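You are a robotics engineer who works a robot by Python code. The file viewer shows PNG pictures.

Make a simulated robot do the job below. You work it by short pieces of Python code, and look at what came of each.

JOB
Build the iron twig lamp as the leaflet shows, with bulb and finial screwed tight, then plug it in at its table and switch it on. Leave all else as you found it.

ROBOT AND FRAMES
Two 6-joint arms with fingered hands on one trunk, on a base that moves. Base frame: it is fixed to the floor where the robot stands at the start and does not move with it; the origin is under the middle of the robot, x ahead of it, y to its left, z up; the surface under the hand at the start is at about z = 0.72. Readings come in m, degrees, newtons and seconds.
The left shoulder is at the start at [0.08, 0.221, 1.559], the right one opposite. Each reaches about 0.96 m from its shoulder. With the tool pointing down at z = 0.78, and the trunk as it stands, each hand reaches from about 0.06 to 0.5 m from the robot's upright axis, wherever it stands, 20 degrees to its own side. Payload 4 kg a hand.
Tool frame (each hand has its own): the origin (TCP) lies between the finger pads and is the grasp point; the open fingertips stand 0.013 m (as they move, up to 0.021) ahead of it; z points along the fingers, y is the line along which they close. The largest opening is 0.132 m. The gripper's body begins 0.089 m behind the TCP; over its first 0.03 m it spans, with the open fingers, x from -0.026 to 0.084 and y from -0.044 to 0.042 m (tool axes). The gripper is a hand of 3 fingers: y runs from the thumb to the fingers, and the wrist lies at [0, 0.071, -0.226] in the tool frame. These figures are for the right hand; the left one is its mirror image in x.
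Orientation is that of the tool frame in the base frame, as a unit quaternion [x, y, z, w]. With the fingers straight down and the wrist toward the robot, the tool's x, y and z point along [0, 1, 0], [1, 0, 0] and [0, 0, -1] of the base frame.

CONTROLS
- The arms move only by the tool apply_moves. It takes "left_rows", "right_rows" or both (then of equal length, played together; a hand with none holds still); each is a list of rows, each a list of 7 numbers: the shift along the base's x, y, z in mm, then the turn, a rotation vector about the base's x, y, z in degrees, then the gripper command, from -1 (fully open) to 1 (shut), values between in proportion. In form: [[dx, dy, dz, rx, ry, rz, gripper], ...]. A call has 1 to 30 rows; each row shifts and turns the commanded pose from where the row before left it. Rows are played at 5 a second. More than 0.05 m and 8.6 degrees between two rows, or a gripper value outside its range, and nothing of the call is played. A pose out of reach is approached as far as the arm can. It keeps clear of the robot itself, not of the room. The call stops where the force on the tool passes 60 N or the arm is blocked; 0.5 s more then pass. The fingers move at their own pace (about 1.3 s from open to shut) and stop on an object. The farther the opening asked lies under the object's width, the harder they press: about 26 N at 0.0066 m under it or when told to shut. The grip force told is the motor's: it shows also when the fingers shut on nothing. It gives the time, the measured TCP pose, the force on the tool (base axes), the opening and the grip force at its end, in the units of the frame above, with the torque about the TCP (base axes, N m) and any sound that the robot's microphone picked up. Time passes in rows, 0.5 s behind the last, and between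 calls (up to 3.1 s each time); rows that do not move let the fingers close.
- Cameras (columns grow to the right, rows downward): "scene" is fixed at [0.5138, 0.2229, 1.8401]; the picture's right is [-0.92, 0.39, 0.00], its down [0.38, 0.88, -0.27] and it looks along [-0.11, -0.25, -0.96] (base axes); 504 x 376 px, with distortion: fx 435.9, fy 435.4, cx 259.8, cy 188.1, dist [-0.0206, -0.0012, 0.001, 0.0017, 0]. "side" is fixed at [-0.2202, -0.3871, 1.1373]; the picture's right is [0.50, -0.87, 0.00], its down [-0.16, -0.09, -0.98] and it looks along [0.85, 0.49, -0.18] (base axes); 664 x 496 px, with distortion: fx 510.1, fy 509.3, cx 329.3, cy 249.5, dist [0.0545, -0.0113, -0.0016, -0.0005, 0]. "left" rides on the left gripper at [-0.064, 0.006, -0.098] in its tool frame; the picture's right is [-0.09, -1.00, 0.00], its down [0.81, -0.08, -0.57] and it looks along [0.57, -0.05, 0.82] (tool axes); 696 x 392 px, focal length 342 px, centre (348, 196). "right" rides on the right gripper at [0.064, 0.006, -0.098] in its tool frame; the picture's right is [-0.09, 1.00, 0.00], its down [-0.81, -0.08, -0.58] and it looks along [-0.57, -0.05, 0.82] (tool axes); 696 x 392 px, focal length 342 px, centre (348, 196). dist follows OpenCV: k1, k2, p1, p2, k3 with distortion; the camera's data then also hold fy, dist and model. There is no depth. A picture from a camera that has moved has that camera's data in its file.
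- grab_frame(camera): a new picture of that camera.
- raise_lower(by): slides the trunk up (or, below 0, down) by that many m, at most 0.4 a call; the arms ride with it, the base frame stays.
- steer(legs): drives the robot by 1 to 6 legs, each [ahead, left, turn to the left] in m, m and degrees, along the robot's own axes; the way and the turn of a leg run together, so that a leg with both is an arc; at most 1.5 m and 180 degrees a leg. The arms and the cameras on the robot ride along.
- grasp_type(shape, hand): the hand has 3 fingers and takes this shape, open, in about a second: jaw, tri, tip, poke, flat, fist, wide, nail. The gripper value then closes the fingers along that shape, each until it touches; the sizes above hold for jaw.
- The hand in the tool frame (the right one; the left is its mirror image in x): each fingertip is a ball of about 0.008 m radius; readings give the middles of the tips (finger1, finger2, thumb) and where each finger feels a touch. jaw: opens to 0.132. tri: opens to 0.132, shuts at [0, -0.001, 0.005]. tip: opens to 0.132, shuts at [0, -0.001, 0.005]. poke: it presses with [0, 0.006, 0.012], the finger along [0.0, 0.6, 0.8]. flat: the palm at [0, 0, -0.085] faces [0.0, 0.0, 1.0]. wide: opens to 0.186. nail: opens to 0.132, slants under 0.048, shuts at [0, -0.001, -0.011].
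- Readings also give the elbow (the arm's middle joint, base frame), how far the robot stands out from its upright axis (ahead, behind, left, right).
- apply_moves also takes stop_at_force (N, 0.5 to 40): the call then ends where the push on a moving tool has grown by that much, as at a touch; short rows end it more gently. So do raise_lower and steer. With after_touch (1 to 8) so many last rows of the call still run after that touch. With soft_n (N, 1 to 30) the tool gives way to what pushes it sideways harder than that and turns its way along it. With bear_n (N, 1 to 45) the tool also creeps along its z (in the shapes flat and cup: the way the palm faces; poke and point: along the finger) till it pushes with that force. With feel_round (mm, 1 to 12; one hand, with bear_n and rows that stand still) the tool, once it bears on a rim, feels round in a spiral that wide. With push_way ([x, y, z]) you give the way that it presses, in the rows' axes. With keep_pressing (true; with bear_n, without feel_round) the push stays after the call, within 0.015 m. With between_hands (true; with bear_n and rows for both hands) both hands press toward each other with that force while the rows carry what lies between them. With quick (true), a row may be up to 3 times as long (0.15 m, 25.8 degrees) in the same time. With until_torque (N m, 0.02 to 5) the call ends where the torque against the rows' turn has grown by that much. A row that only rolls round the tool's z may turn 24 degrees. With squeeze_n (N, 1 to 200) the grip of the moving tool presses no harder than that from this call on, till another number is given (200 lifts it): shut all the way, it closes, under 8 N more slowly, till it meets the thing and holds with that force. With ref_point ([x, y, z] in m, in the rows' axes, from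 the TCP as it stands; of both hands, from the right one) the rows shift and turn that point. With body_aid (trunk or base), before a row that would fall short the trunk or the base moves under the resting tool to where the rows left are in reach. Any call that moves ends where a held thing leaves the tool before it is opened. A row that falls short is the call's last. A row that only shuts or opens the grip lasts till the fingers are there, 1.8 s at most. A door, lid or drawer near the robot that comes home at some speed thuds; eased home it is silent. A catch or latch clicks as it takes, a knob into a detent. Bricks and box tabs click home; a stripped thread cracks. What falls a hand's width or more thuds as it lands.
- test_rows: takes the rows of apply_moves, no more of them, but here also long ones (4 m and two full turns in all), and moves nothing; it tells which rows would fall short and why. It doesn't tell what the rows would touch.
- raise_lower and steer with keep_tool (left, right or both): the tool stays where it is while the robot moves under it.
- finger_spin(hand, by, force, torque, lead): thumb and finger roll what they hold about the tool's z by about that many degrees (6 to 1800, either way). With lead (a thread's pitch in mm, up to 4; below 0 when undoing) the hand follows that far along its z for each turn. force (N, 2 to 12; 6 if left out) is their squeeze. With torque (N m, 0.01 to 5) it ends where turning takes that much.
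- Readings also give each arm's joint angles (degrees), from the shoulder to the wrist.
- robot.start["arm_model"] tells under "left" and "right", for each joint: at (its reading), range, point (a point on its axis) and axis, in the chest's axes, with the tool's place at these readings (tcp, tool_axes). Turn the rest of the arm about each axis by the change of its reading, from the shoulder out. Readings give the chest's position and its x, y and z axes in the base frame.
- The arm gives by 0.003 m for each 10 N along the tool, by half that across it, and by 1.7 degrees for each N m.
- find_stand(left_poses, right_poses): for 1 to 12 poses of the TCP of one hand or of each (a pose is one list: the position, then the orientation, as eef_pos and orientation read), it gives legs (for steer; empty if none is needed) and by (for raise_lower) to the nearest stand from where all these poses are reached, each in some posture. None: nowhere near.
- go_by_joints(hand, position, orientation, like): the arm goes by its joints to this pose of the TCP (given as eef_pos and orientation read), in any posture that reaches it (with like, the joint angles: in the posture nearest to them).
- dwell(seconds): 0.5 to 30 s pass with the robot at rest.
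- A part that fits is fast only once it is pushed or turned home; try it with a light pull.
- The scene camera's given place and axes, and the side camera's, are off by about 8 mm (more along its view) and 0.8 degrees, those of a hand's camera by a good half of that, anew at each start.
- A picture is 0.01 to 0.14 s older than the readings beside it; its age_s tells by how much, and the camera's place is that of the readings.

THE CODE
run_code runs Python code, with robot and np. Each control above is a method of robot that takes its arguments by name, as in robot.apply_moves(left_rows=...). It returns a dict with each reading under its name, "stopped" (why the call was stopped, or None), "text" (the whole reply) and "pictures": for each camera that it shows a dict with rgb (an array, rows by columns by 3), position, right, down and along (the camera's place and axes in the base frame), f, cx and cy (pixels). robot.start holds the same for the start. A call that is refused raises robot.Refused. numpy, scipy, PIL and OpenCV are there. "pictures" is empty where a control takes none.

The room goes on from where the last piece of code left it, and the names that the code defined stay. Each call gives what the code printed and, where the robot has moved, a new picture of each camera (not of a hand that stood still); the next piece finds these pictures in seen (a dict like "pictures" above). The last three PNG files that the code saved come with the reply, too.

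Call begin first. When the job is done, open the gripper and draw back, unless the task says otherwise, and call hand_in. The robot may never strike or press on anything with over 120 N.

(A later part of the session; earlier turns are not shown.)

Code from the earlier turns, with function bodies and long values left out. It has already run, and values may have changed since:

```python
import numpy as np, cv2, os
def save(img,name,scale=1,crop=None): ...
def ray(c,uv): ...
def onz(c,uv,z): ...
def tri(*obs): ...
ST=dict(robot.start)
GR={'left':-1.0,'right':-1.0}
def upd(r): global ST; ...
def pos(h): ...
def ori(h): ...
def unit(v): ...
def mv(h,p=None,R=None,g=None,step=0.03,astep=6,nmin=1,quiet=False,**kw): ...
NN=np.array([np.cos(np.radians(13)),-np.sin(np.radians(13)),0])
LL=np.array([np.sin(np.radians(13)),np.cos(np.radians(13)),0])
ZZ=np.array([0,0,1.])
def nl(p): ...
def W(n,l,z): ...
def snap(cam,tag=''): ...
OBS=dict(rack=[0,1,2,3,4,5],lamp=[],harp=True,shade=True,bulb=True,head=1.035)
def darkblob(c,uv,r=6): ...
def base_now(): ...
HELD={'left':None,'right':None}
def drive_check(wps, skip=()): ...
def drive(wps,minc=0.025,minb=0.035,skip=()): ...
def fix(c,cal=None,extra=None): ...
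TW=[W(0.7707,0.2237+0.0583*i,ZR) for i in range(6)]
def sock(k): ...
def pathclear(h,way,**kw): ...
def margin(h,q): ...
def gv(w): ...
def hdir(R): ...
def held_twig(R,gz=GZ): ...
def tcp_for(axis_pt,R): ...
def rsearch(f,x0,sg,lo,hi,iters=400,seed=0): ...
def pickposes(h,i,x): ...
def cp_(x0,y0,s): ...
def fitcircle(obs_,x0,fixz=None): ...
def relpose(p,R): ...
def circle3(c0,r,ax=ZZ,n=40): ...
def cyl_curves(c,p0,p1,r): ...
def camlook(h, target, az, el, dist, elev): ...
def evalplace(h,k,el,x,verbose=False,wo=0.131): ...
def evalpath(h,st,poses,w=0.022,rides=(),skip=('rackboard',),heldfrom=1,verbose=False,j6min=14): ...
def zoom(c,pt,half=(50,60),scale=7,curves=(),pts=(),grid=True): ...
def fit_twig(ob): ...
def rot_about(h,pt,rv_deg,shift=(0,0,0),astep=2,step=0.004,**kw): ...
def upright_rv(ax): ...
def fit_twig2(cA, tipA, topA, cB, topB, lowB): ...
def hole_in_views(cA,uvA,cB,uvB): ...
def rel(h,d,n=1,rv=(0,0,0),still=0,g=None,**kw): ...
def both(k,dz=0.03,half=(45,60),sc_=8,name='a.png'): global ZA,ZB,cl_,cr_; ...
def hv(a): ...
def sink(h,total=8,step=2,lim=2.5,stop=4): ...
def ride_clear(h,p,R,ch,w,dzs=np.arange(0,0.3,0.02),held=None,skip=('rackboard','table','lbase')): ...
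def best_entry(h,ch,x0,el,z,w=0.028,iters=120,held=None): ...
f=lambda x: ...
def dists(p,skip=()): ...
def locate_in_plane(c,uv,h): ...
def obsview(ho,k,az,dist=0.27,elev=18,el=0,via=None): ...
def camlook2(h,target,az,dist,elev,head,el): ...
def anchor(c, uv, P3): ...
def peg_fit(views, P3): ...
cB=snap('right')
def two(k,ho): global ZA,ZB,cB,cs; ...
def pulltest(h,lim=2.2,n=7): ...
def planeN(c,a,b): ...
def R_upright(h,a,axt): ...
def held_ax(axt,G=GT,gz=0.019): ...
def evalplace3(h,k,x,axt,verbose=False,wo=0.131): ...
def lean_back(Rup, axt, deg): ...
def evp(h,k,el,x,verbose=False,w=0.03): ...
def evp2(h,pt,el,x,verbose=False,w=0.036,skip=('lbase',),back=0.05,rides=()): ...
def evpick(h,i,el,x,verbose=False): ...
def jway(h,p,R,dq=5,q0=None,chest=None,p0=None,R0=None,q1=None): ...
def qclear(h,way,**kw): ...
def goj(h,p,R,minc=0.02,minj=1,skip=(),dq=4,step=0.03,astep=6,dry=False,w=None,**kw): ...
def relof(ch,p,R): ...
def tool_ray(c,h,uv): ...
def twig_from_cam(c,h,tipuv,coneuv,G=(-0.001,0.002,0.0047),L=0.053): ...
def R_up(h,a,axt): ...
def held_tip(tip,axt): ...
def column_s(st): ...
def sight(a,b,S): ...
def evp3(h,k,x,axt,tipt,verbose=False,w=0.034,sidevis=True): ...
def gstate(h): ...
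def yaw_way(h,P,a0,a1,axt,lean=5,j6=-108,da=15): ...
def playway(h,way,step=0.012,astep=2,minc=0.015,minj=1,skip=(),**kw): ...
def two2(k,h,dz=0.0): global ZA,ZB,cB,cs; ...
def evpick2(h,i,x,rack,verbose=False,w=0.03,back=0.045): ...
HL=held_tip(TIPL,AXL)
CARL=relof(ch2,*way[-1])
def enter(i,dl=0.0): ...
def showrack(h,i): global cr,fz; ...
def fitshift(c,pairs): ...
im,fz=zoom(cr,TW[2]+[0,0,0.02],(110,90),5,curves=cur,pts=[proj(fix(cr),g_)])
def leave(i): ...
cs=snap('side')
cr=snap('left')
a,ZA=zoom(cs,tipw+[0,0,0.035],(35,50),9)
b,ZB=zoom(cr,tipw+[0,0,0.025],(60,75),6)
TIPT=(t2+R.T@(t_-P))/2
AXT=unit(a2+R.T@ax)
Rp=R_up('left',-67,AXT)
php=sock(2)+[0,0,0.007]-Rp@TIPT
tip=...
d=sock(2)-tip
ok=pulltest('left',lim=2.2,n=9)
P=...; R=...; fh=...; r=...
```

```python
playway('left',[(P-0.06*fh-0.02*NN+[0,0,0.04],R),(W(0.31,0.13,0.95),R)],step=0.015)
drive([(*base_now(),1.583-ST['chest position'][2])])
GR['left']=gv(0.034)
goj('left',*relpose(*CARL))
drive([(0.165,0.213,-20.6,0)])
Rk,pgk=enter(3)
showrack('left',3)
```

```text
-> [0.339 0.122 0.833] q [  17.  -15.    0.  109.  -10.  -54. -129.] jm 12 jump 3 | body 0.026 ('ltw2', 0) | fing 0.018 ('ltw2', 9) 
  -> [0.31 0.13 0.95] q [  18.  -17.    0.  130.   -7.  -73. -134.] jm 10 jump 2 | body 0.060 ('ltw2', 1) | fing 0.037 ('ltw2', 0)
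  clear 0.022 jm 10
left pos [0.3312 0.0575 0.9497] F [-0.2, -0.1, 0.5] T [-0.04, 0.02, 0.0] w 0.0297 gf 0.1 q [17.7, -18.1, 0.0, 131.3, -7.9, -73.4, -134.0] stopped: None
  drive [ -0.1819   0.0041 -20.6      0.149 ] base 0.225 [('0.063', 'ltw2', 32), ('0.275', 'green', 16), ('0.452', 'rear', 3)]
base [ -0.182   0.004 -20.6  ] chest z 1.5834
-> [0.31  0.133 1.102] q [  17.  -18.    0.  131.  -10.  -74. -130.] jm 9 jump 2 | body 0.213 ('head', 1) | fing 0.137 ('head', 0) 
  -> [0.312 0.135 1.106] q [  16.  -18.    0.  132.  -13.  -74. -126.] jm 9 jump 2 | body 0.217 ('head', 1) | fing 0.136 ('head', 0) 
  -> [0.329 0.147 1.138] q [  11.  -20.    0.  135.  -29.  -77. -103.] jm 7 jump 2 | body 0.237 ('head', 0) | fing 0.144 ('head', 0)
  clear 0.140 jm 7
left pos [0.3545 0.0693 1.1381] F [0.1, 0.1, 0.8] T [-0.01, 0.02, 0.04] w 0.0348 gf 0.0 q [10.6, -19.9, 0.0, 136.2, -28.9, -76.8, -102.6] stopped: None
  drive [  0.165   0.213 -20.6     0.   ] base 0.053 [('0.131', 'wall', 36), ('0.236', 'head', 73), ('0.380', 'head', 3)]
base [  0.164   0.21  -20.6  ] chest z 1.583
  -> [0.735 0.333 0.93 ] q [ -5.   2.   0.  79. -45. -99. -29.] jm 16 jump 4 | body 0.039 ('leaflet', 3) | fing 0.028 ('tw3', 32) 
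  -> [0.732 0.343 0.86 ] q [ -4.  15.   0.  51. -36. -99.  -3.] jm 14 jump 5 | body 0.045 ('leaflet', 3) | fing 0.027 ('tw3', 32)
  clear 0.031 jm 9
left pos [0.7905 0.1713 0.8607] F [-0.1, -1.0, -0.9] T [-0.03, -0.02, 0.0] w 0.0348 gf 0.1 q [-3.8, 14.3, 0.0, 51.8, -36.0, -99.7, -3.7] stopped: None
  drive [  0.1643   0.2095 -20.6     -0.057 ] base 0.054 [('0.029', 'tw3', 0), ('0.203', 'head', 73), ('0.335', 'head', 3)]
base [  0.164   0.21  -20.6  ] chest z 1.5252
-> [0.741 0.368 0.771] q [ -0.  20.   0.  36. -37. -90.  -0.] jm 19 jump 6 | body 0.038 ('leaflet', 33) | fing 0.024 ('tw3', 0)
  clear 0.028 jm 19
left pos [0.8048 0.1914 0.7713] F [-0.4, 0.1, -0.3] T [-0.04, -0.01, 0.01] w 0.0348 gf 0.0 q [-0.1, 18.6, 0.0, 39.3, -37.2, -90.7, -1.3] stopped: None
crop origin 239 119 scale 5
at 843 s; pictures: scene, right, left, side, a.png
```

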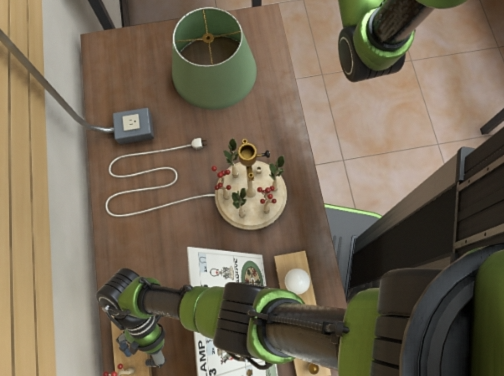

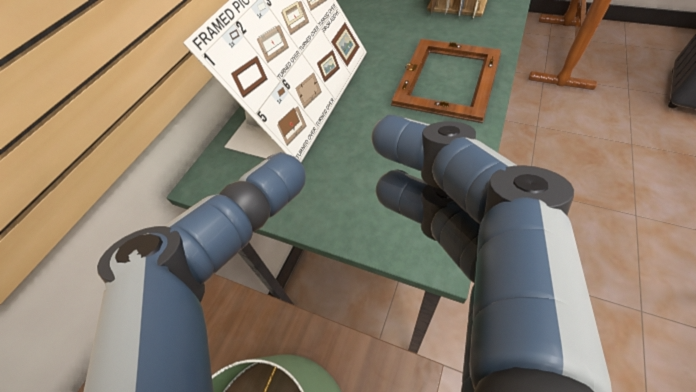

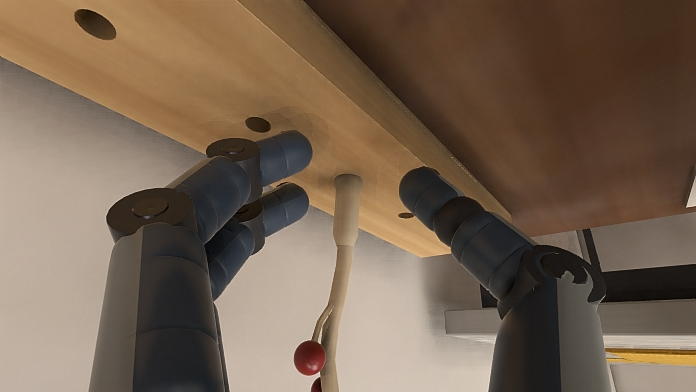

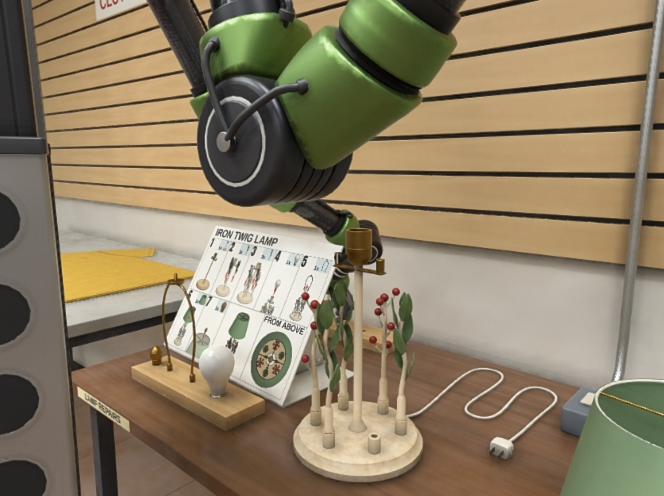

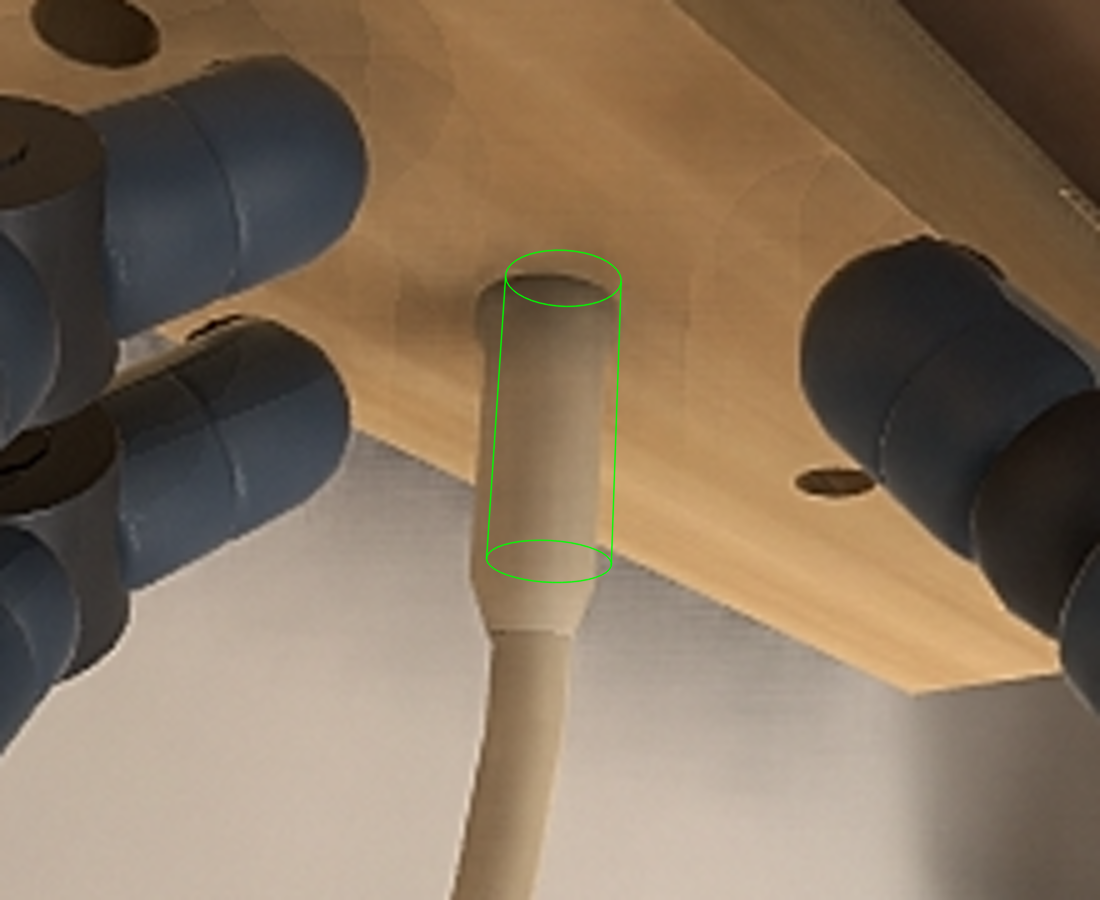

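```python
dsh=fitshift(cr,[(TW[1],darkblob(cr,(95,24),24)),(TW[2],fz(96,28)),(TW[3]+[0,0,0.036],fz(531,642)),(TW[4],fz(835,483)),(TW[3],fz(547,308))])
pgk=tcp_for(TW[3]+dsh+[0,0,0.020],Rk)-Rk[:,1]*0.001+0.0005*hdir(Rk)
r=mv('left',pgk,Rk,step=0.004,stop_at_force=4)
c0=snap('left')
rel('left',(0,0,0),1,g=gv(0.02),still=1,quiet=True)
r=rel('left',(0,0,0),1,g=1,still=4,squeeze_n=10)
print(r.get('left_touch'),r.get('left_mean force'))
if r.get('left_touch') and r['left_grasp_force']>4:
    r=upd(robot.raise_lower(by=0.03,stop_at_force=6))
    print(r['stopped'],r['left_width'],r['left_grasp_force'],r.get('left_touch'),r['left_contact_force'])
    OBS['rack']=[];HELD['left']=HL
cr=snap('left');save(np.vstack([c0['rgb'],cr['rgb']]),'a.png',scale=1.5)
```

```text
Traceback (most recent call last):
  File "code151", line 2, in <module>
    dsh=fitshift(cr,[(TW[1],darkblob(cr,(95,24),24)),(TW[2],fz(96,28)),(TW[3]+[0,0,0.036],fz(531,642)),(TW[4],fz(835,483)),(TW[3],fz(547,308))])
  File "code141", line 5, in fitshift
    s=least_squares(f,[0,0,0.]);print('shift nl mm',np.round(nl(s.x)*1000,1),'res',np.round(s.fun,1));return s.x
  File "code141", line 4, in <lambda>
    f=lambda d: np.concatenate([proj(cf,np.array(P_)+d)-np.array(uv) for P_,uv in pairs])
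                                ~~~~~~~~~~~~~~~~~~~~~~~^~~~~~~~~~~~~
TypeError: unsupported operand type(s) for -: 'float' and 'NoneType'
at 843 s; pictures: none, as the robot has not moved
```

```python
dsh=fitshift(cr,[(TW[1],(95,24.5)),(TW[2],fz(96,28)),(TW[3]+[0,0,0.036],fz(531,642)),(TW[4],fz(835,483)),(TW[3],fz(547,308))])
assert np.linalg.norm(dsh)<0.007
pgk=tcp_for(TW[3]+dsh+[0,0,0.020],Rk)-Rk[:,1]*0.001+0.0005*hdir(Rk)
r=mv('left',pgk,Rk,step=0.004,stop_at_force=4)
c0=snap('left')
rel('left',(0,0,0),1,g=gv(0.02),still=1,quiet=True)
r=rel('left',(0,0,0),1,g=1,still=4,squeeze_n=10)
print(r.get('left_touch'),r.get('left_mean force'))
if r.get('left_touch') and r['left_grasp_force']>4:
    r=upd(robot.raise_lower(by=0.03,stop_at_force=6))
    print(r['stopped'],r['left_width'],r['left_grasp_force'],r.get('left_touch'),r['left_contact_force'])
    OBS['rack']=[];HELD['left']=HL
cr=snap('left');save(np.vstack([c0['rgb'],cr['rgb']]),'a.png',scale=1.5)
```

```text
shift nl mm [3.2 1.6 1.8] res [-0.1 -0.1  0.   0.4 -0.2 -0.6  0.1  0.4  0.2 -0. ]
left pos [0.843  0.2164 0.7679] F [-1.1, 0.2, 0.6] T [-0.02, 0.0, 0.0] w 0.0348 gf 0.0 q [5.1, 25.5, 0.0, 27.1, -40.2, -83.9, -1.4] stopped: None
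left pos [0.8431 0.2162 0.7679] F [-1.3, -0.5, 0.2] T [-0.04, 0.01, 0.02] w 0.0032 gf 7.5 q [5.1, 25.5, 0.0, 27.1, -40.1, -83.9, -1.4] stopped: None
[[-0.0077, 0.0071, 0.0069], [0.0066, 0.0047, -0.0012], [-0.001, -0.0039, 0.004]] [-0.16, -0.35, 0.0]
None 0.0034 10.0 [[-0.0081, 0.0066, 0.006], [0.0059, 0.0041, -0.0012], [-0.001, -0.0037, 0.0039]] [-0.1, 0.7, -0.6]
at 852 s; pictures: scene, right, left, side, a.png
```

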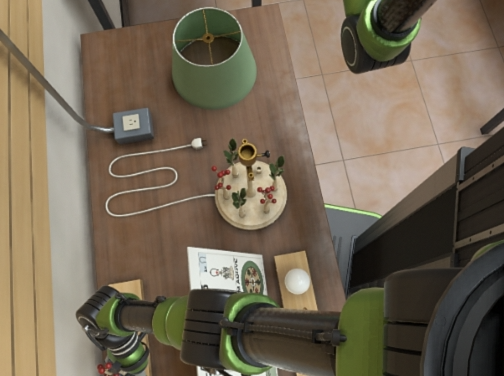

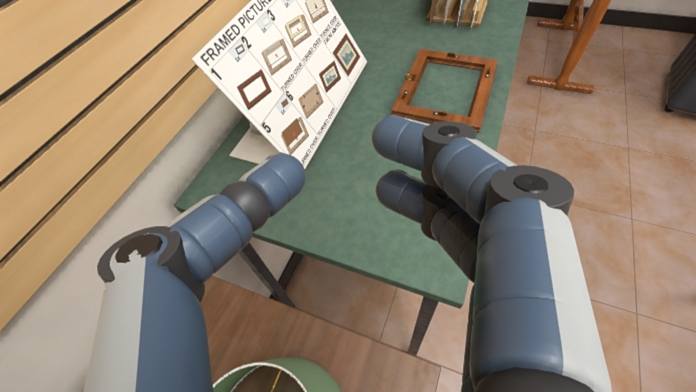

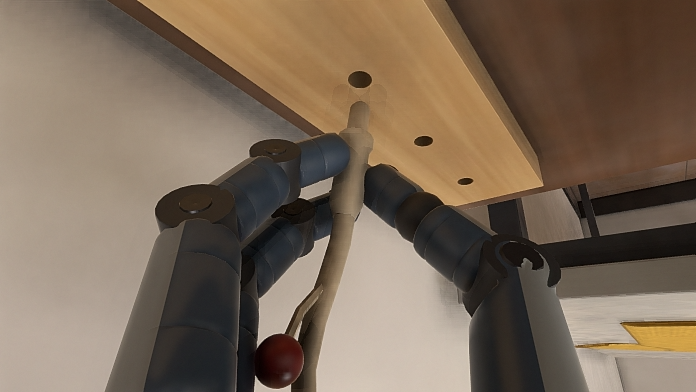

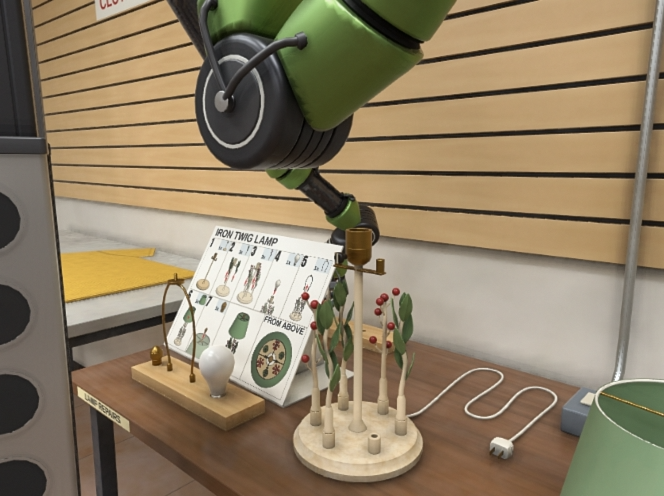

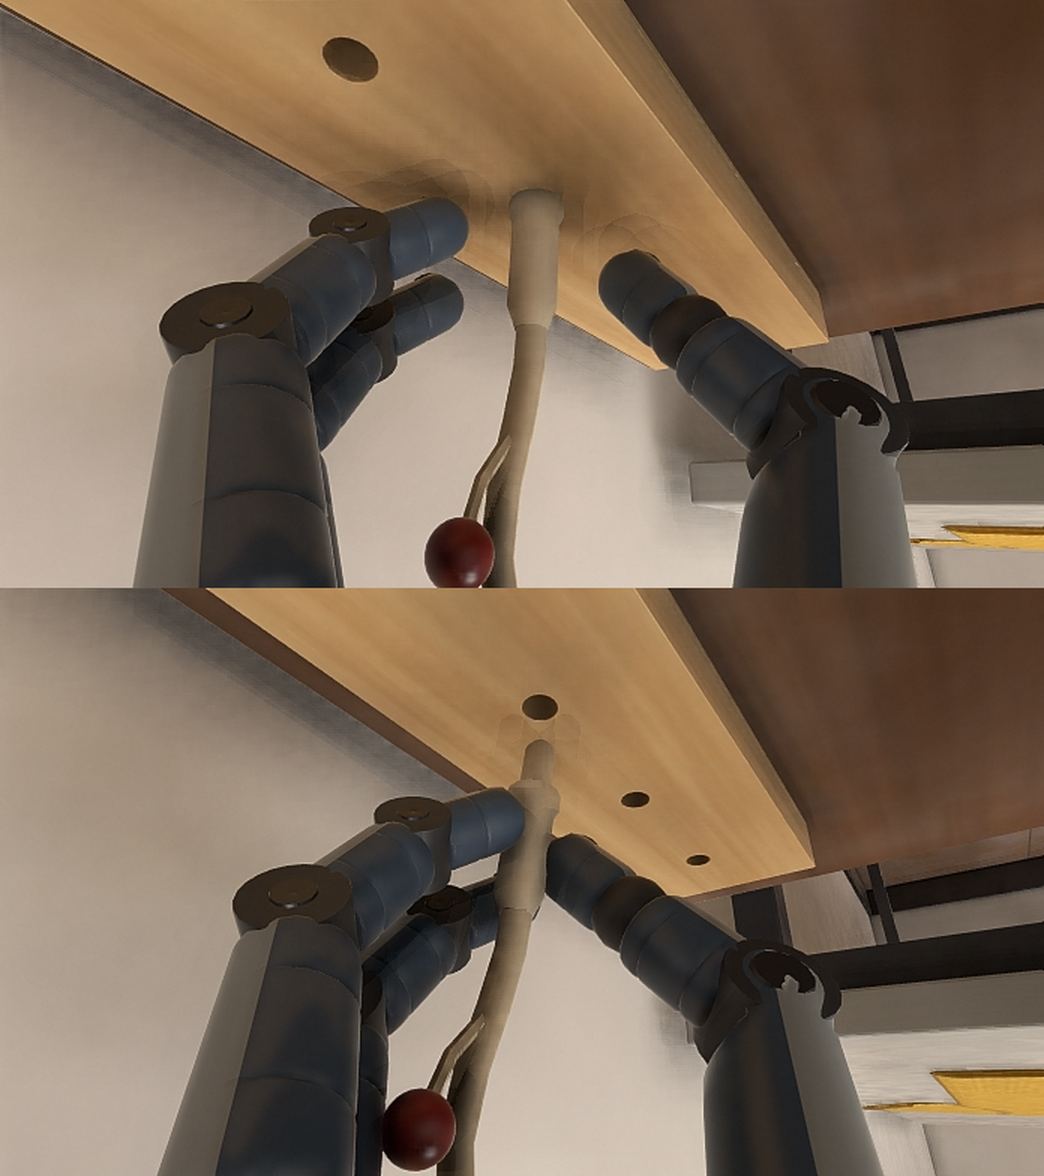

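```python
leave(3)
cr=snap('left');b,ZB=zoom(cr,pos('left')+ori('left')@np.array([-0.005,0,0.02]),(60,75),6);save(b,'a.png')
for seed,x0 in enumerate([[-0.05,-0.2,-10,1.55,53],[0.05,-0.2,-20,1.55,53],[-0.1,-0.25,10,1.55,53]]):
    fx,x=rsearch(lambda x:evp3('left',4,x,AXT,TIPT,w=0.02,sidevis=True),x0,[.03,.04,8,.03,4],[-0.4,-0.27,-90,1.15,45],[0.2,0.6,130,1.575,62],iters=160,seed=seed)
    print(round(fx,4),np.round(x,3));evp3('left',4,x,AXT,TIPT,True,w=0.02)
```

```text
-> [0.759 0.388 0.803] q [  3.  23.   0.  32. -39. -87.  -2.] jm 25 jump 4 | body 0.045 ('wall', 11) | fing 0.057 ('wall', 8) | held 0.037 ('table', 0)
  clear 0.037 jm 25
left pos [0.828  0.2048 0.8045] F [-0.3, -0.9, 0.2] T [0.02, 0.03, 0.02] w 0.0034 gf 9.4 q [2.7, 21.6, 0.0, 34.7, -39.2, -88.4, -2.1] stopped: None
  drive [  0.1643   0.2095 -20.6      0.0274] base 0.054 [('0.031', 'rackboard', 90), ('0.229', 'head', 73), ('0.369', 'head', 3)]
base [  0.164   0.21  -20.6  ] chest z 1.5816
-> [0.745 0.368 0.86 ] q [  0.  15.   0.  50. -38. -97.  -6.] jm 18 jump 6 | body 0.056 ('wall', 11) | fing 0.068 ('wall', 8) | held 0.054 ('rackboard', 0)
  -> [0.745 0.358 1.   ] q [  2.  -6.   0. 100. -48. -88. -56.] jm 20 jump 4 | body 0.049 ('leaflet', 3) | fing 0.066 ('wall', 0) | held 0.072 ('wall', 0)
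  -> [0.68  0.358 1.14 ] q [  12.  -19.    0.  136.  -28.  -77. -104.] jm 8 jump 4 | body 0.128 ('wall', 1) | fing 0.091 ('wall', 0) | held 0.093 ('wall', 0)
  clear 0.049 jm 8
left pos [0.7426 0.1947 1.1408] F [-0.3, -0.5, -0.7] T [0.01, 0.02, -0.01] w 0.0027 gf 10.0 q [11.7, -19.1, 0.0, 136.2, -28.5, -77.2, -104.1] stopped: None
left 0.0027 10.0 [[-0.0086, 0.0061, 0.0058], [0.006, 0.0052, -0.001], [-0.0011, -0.0047, 0.0039]]
crop origin 296 74 scale 6
0.0312 [-0.084 -0.266 -9.139  1.566 49.943]
    [ 0.384 -0.039  0.793] 0 q [ -3.   8.   0.  55. -26. -94.  -2.] fing 0.013 ltw5 body 0.024 ('ltw3', 1) held 1.000 ()
    [ 0.384 -0.039  0.818] 0 q [ -3.   5.   0.  63. -26. -99.  -4.] fing 0.008 ltw5 body 0.024 ('ltw3', 1) held 1.000 ()
    [ 0.352 -0.077  0.793] 0 q [-10.   4.   0.  59. -22. -97.   4.] fing 0.058 ltw5 body 0.069 ('ltw3', 1) held 1.000 ()
    [ 0.352 -0.077  0.843] 0 q [ -10.   -1.    0.   74.  -23. -107.   -0.] fing 0.050 ltw3 body 0.070 ('ltw3', 1) held 1.000 ()
   sight 0.051
0.0309 [-0.081 -0.196  4.747  1.562 49.543]
    [ 0.384 -0.039  0.793] 0 q [-27.  25.   0.  30. -20. -90.   9.] fing 0.013 ltw5 body 0.023 ('ltw3', 1) held 1.000 ()
    [ 0.384 -0.039  0.818] 0 q [-27.  19.   0.  44. -21. -98.   6.] fing 0.008 ltw5 body 0.023 ('ltw3', 1) held 1.000 ()
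    [ 0.352 -0.077  0.793] 0 q [-33.  20.   0.  37. -17. -94.  13.] fing 0.058 ltw5 body 0.069 ('ltw3', 1) held 1.000 ()
    [ 0.352 -0.077  0.843] 0 q [ -33.   13.    0.   57.  -17. -107.    9.] fing 0.050 ltw3 body 0.070 ('ltw3', 1) held 1.000 ()
   sight 0.075
0.0312 [-0.124 -0.26   3.73   1.546 49.915]
    [ 0.384 -0.039  0.793] 0 q [-17.  26.   0.  30. -25. -89.   2.] fing 0.013 ltw5 body 0.024 ('ltw3', 1) held 1.000 ()
    [ 0.384 -0.039  0.818] 0 q [-17.  21.   0.  44. -26. -97.  -2.] fing 0.008 ltw5 body 0.024 ('ltw3', 1) held 1.000 ()
    [ 0.352 -0.077  0.793] 0 q [-22.  20.   0.  41. -22. -95.   4.] fing 0.058 ltw5 body 0.069 ('ltw3', 1) held 1.000 ()
    [ 0.352 -0.077  0.843] 0 q [ -22.   14.    0.   59.  -23. -106.   -1.] fing 0.050 ltw3 body 0.070 ('ltw3', 1) held 1.000 ()
   sight 0.053
at 863 s; pictures: scene, right, left, side, a.png
```

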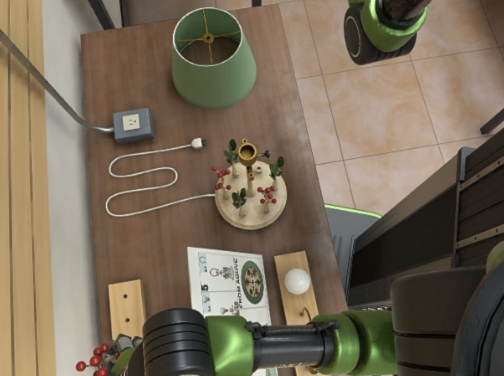

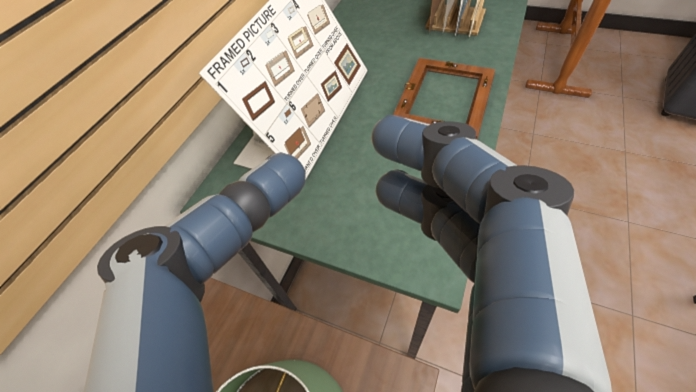

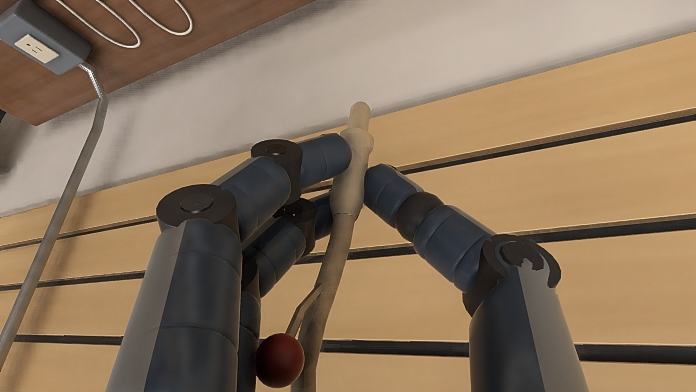

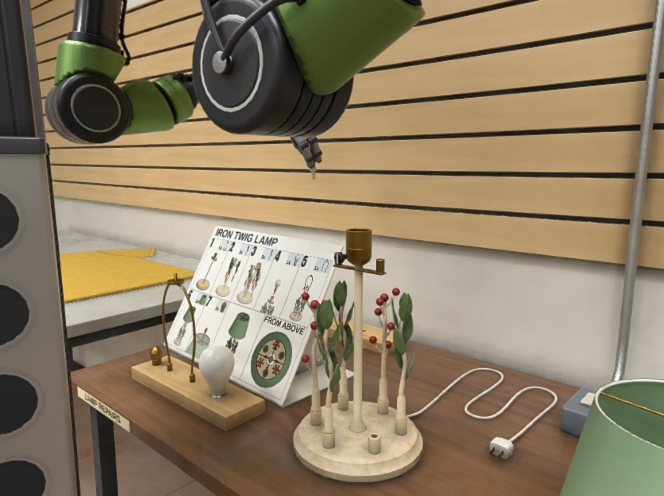

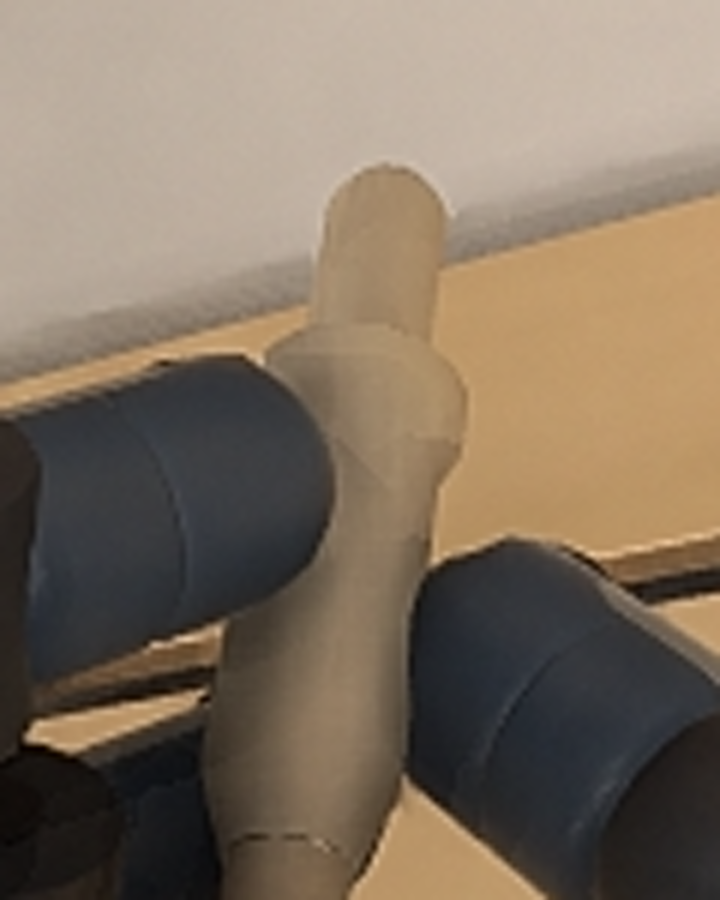

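```python
c_=fix(snap('right'))
for uv in ((527,85),(590,91),(563,75),(545,18)): print(uv,np.round(nl(onz(c_,uv,0.02)),2))
t2,a2=twig_from_cam(cr,'left',ZB(386,202),ZB(289,865),G=(-0.002,0.001,0.0047))
TIPT=t2+a2*-0.0015;AXT=a2;HELD['left']=held_tip(TIPT,AXT)
drive_check([(-0.10,-0.05,-20.6,0),(-0.10,-0.05,-5,0),(-0.085,-0.24,-5,0)])
```

```text
(527, 85) [ 0.05 -2.44  0.02]
(590, 91) [-0.29 -2.48  0.02]
(563, 75) [-0.14 -2.59  0.02]
(545, 18) [ 0.02 -3.23  0.02]
tip [-0.017  -0.0006  0.0362] axis [ 0.4315  0.0887 -0.8977] res [ 0.2 -0.1 -1.5 -0.2 -0.8] el 63.9
  drive [ -0.1   -0.05 -20.6    0.  ] base 0.068 [('0.079', 'head', 90), ('0.252', 'head', 73), ('0.381', 'head', 3)]
  drive [-0.1  -0.05 -5.    0.  ] base 0.224 [('0.095', 'head', 90), ('0.327', 'green', 73), ('0.520', 'head', 3)]
  drive [-0.085 -0.24  -5.     0.   ] base 0.081 [('0.060', 'head', 90), ('0.215', 'green', 73), ('0.522', 'head', 3)]
at 863 s; pictures: none, as the robot has not moved
```

```python
drive([(-0.10,-0.05,-20.6,0),(-0.10,-0.05,-5,0),(-0.085,-0.24,-5,0)])
print(nl(pos('left')))
L_=lambda a,le=5: lean_back(R_up('left',a,AXT),AXT,le)
way=[(W(0.36,-0.05,1.13),L_(-10)),(W(0.30,-0.09,1.05),L_(-5)),(W(0.30,-0.11,0.96),L_(10)),(W(0.31,-0.11,0.89),L_(25)),(W(0.33,-0.10,0.845),L_(45,2))]
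pathclear('left',way)
```

```text
drive [ -0.1   -0.05 -20.6    0.  ] base 0.068 [('0.079', 'head', 90), ('0.252', 'head', 73), ('0.381', 'head', 3)]
  drive [-0.1  -0.05 -5.    0.  ] base 0.224 [('0.095', 'head', 90), ('0.327', 'green', 73), ('0.520', 'head', 3)]
  drive [-0.085 -0.24  -5.     0.   ] base 0.081 [('0.060', 'head', 90), ('0.215', 'green', 73), ('0.522', 'head', 3)]
base [-0.08 -0.24 -4.9 ] chest z 1.5819
[0.3776 0.0363 1.1419]
  -> [ 0.36 -0.05  1.13] q [-11. -18.   0. 134. -41. -97. -74.] jm 8 jump 5 | body 0.175 ('head', 1) | fing 0.081 ('head', 32) | held 0.054 ('head', 0)
  -> [ 0.3  -0.09  1.05] q [ -28.  -26.    0.  126.  -44. -100.  -47.] jm 1 jump 3 | body 0.170 ('head', 1) | fing 0.091 ('head', 32) | held 0.080 ('head', 0)
  -> [ 0.3  -0.11  0.96] q [ -35.  -19.    0.  106.  -40. -105.  -22.] jm 2 jump 4 | body 0.151 ('ltw3', 1) | fing 0.090 ('ltw3', 36) | held 0.100 ('ltw3', 0)
  -> [ 0.31 -0.11  0.89] q [ -34.  -10.    0.   87.  -34. -105.   -4.] jm 9 jump 4 | body 0.125 ('ltw3', 1) | fing 0.087 ('ltw3', 36) | held 0.092 ('ltw3', 9)
  -> [ 0.33  -0.1    0.845] q [ -26.    1.    0.   68.  -24. -105.    9.] jm 10 jump 4 | body 0.106 ('ltw3', 1) | fing 0.076 ('ltw3', 0) | held 0.072 ('lbase', 0)
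at 870 s; pictures: scene, right, left, side
```

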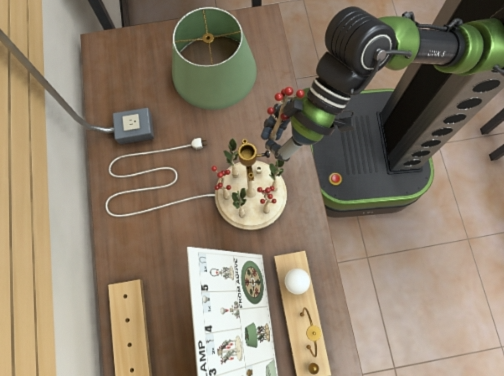

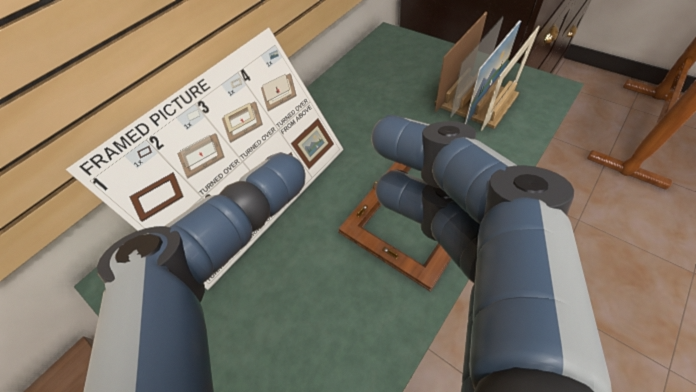

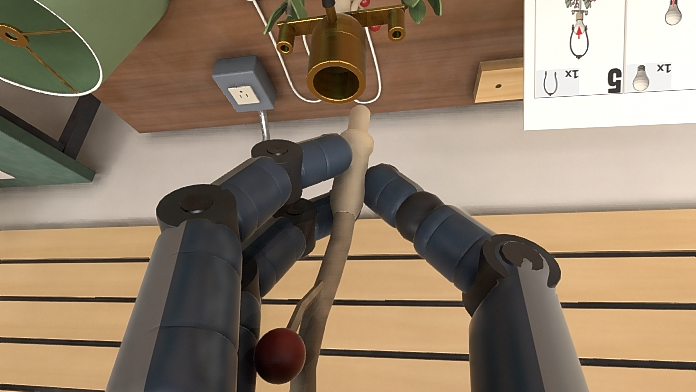

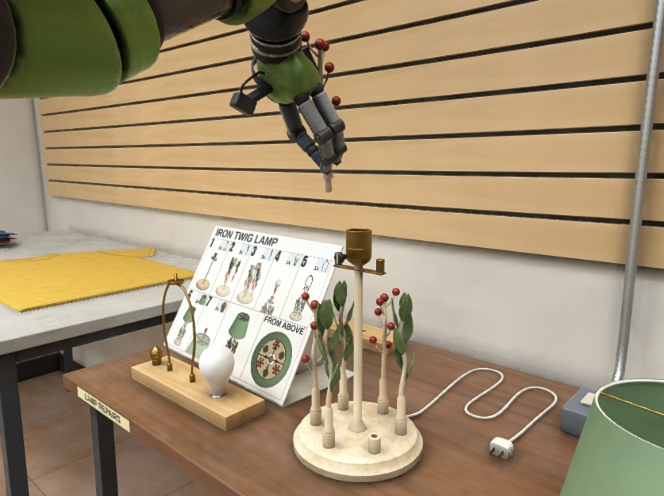

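```python
cs=snap('side');cr=snap('left');chead1=cr
tipw=pos('left')+ori('left')@TIPT
a,ZA=zoom(cs,tipw+[0,0,0.035],(35,50),9);b,ZB=zoom(cr,tipw+[0,0,0.025],(60,75),6)
save(np.hstack([a,b]),'a.png')
```

```text
crop origin 292 112 scale 9
crop origin 301 78 scale 6
at 870 s; pictures: a.png
```

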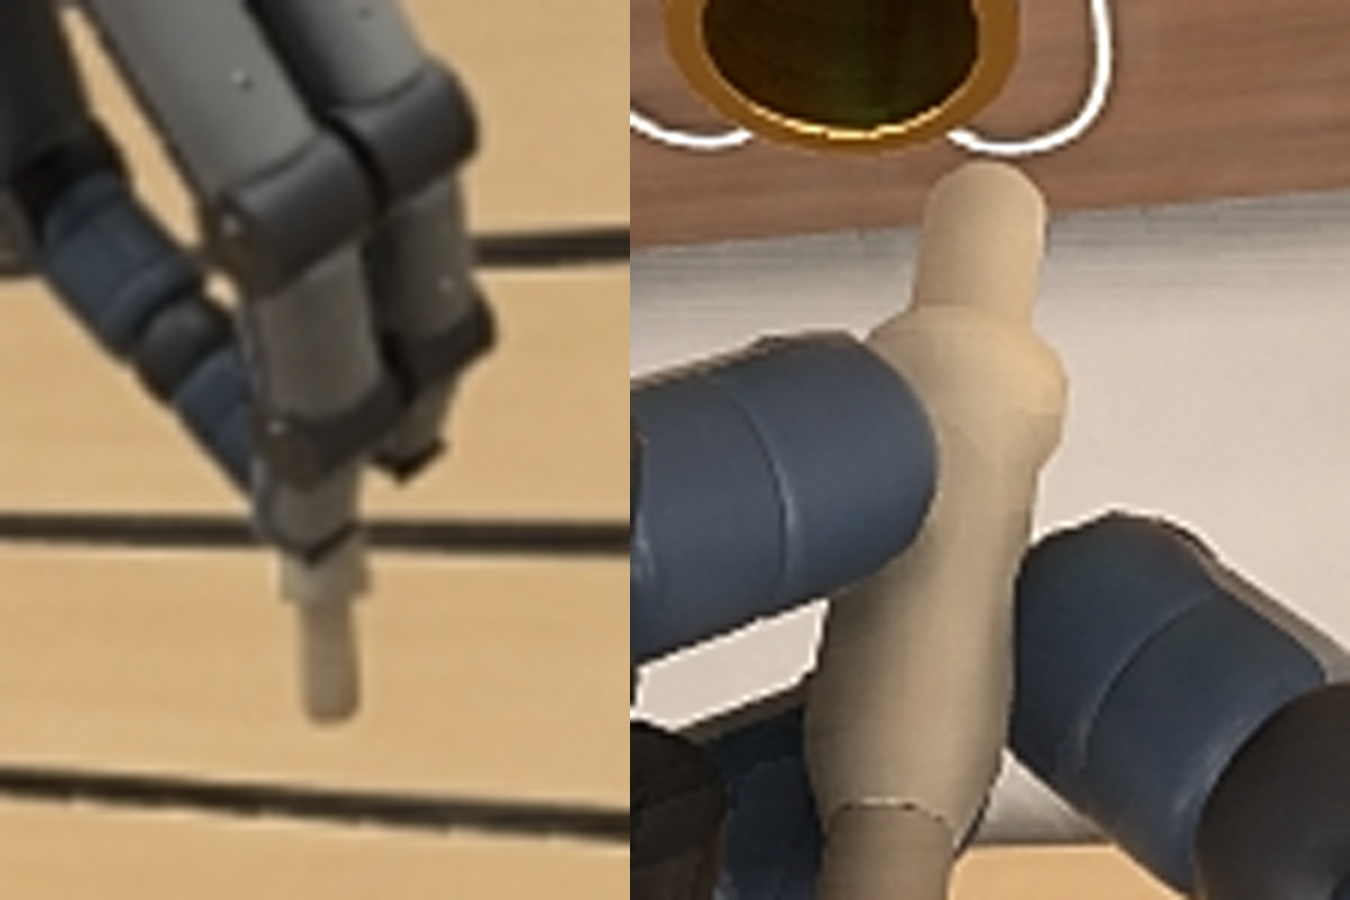

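```python
R=ori('left');P=pos('left')
t_,e1=tri((fix(cs),ZA(331,722)),(fix(cr),ZB(988-630,200)))
ax=unit(np.cross(planeN(fix(cs),ZA(331,722),ZA(326,590)),planeN(fix(cr),ZB(988-630,200),ZB(890-630,835))));ax*=np.sign(ax[2])
print(R.T@(t_-P),R.T@ax,e1)
t2,a2=twig_from_cam(cr,'left',ZB(988-630,200),ZB(890-630,835),G=(-0.002,0.001,0.0047))
TIPT=(t2+R.T@(t_-P))/2;AXT=unit(a2+R.T@ax);HELD['left']=held_tip(TIPT,AXT)
way=[(W(0.36,-0.06,1.13),L_(-12)),(W(0.32,-0.10,1.05),L_(-8)),(W(0.31,-0.11,0.96),L_(8)),(W(0.315,-0.11,0.89),L_(25)),(W(0.33,-0.10,0.845),L_(45,2))]
playway('left',way,astep=2.5)
drive([(*base_now(),1.56-ST['chest position'][2])])
gstate('left')
Rp=R_up('left',51,AXT);php=sock(4)+[0,0,0.007]-Rp@TIPT
playway('left',[(php-0.04*hdir(Rp)+[0,0,0.008],Rp)],minc=0.012)
playway('left',[(php-0.02*hdir(Rp)+[0,0,0.002],Rp),(php,Rp)],minc=0.003,skip=('lbase',),step=0.005,stop_at_force=4)
two2(4,'left')
```

```text
[-0.0158 -0.0014  0.0414] [ 0.3928  0.0948 -0.9147] [0.0026, 0.0026]
tip [-0.015  -0.0002  0.0368] axis [ 0.3773  0.0948 -0.9212] res [ 0.2 -0.1 -2.  -0.2 -0.9] el 67.1
-> [ 0.36 -0.06  1.13] q [ -12.  -16.    0.  134.  -41. -101.  -75.] jm 9 jump 4 | body 0.175 ('head', 1) | fing 0.081 ('head', 32) | held 0.053 ('head', 0)
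  -> [ 0.33  -0.1    0.845] q [ -24.    1.    0.   69.  -21. -105.    8.] jm 9 jump 3 | body 0.102 ('ltw3', 1) | fing 0.075 ('ltw3', 0) | held 0.071 ('lbase', 0)
  clear 0.053 jm 5
left pos [ 0.3004 -0.1681  0.8427] F [-0.9, -0.7, -0.4] T [0.02, 0.03, 0.03] w 0.0026 gf 10.4 q [-24.8, 0.3, 0.0, 69.9, -21.1, -105.0, 8.5] stopped: None
  drive [-0.0803 -0.2401 -4.9    -0.0222] base 0.077 [('0.051', 'lbase', 90), ('0.193', 'green', 73), ('0.509', 'green', 3)]
base [-0.08 -0.24 -4.9 ] chest z 1.5617
left 0.0026 9.9 [[-0.0083, 0.0065, 0.0065], [0.0058, 0.0045, 0.0002], [-0.0004, -0.0042, 0.0037]]
-> [ 0.361 -0.071  0.824] q [ -17.    6.    0.   64.  -20. -104.    6.] jm 11 jump 3 | body 0.063 ('ltw3', 1) | fing 0.046 ('ltw5', 8) | held 0.031 ('lbase', 0)
  clear 0.031 jm 11
left pos [ 0.3369 -0.1486  0.8239] F [0.0, 0.0, -0.4] T [0.01, 0.01, -0.01] w 0.0026 gf 9.9 q [-17.0, 4.4, 0.0, 66.0, -20.5, -104.9, 6.0] stopped: None
  -> [ 0.386 -0.04   0.816] q [ -11.    9.    0.   58.  -23. -100.    2.] jm 14 jump 1 | body 0.027 ('ltw3', 1) | fing 0.009 ('ltw5', 8) | held 0.016 ('ltw5', 9)
  clear 0.013 jm 12
left pos [ 0.367  -0.1275  0.818 ] F [0.2, -0.3, 0.1] T [-0.02, 0.01, -0.03] w 0.0026 gf 9.9 q [-11.8, 7.6, 0.0, 60.6, -23.3, -100.9, 2.1] stopped: None
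crop origin 352 391 scale 16
crop origin 317 77 scale 12
at 884 s; pictures: scene, right, left, side, a.png
```

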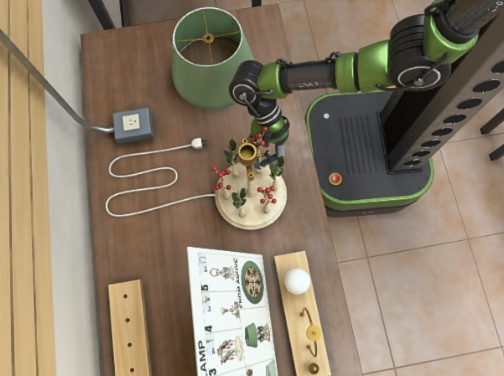

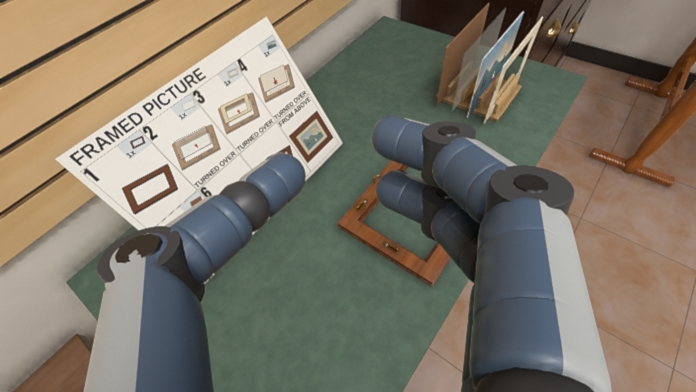

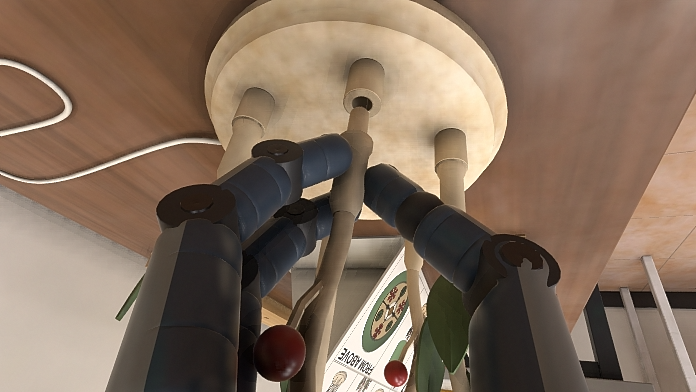

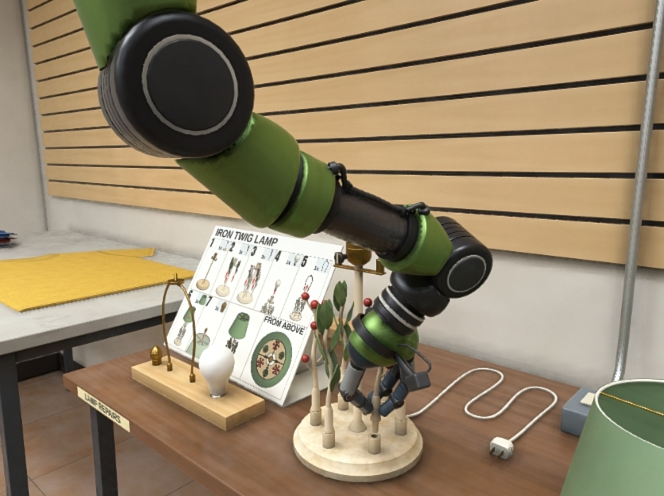

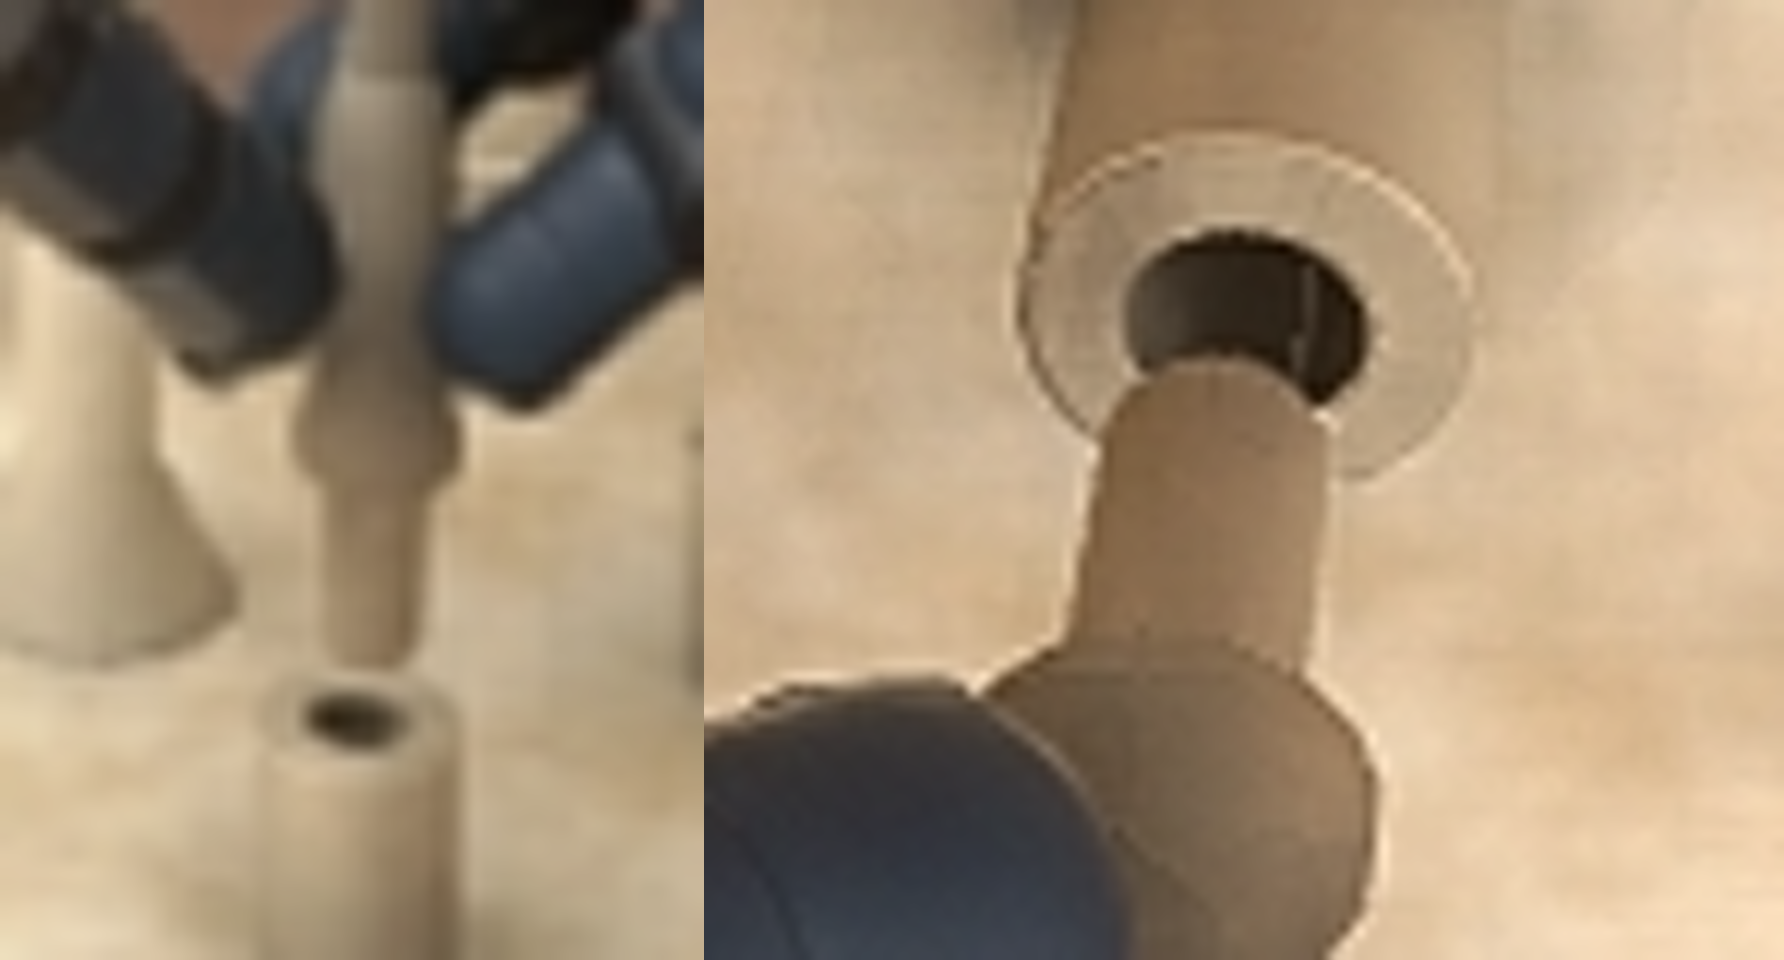

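```python
tip,ax=peg_fit([(cs,ZA(358,719),ZA(369,652),ZA(387,70)),(cB,ZB(1248-704,325),ZB(1215-704,428),ZB(1172-704,790))],sock(4))
def own_offset(c,h,tipuv,holeuv,zh,tipt):
    cf=fix(c);o,v=ray(cf,tipuv);t=pos(h)+ori(h)@tipt;t=o+v*((t-o)@v);hp=onz(cf,holeuv,zh)
    print('own: tip-hole',np.round(nl(t-hp)*1000,1),'hole',np.round(nl(hp),4));return t,hp
t,hp=own_offset(cB,'left',ZB(1215-704,428),ZB(1248-704,325),sock(4)[2],TIPT)
print(nl(sock(4)))
```

```text
tip-hole nl mm [ 0.3 -0.8  6.4] [0.0, 0.0] lean [-3.6 -3.7]
own: tip-hole [-1.  -3.3  9.4] hole [ 0.3916 -0.0383  0.7675]
[ 0.3892 -0.0406  0.7675]
at 884 s; pictures: none, as the robot has not moved
```

```python
rel('left',(-0.2*NN+1.3*LL)+np.array([0,0,-4.0]),3,still=1,stop_at_force=4)
two2(4,'left')
```

```text
left pos [ 0.366  -0.1264  0.8146] F [0.0, -0.1, -0.2] T [-0.04, 0.0, -0.01] w 0.0026 gf 9.9 q [-11.6, 7.7, 0.0, 59.8, -23.3, -100.3, 2.3] stopped: None
crop origin 352 391 scale 16
crop origin 311 82 scale 12
at 885 s; pictures: scene, left, side, a.png
```

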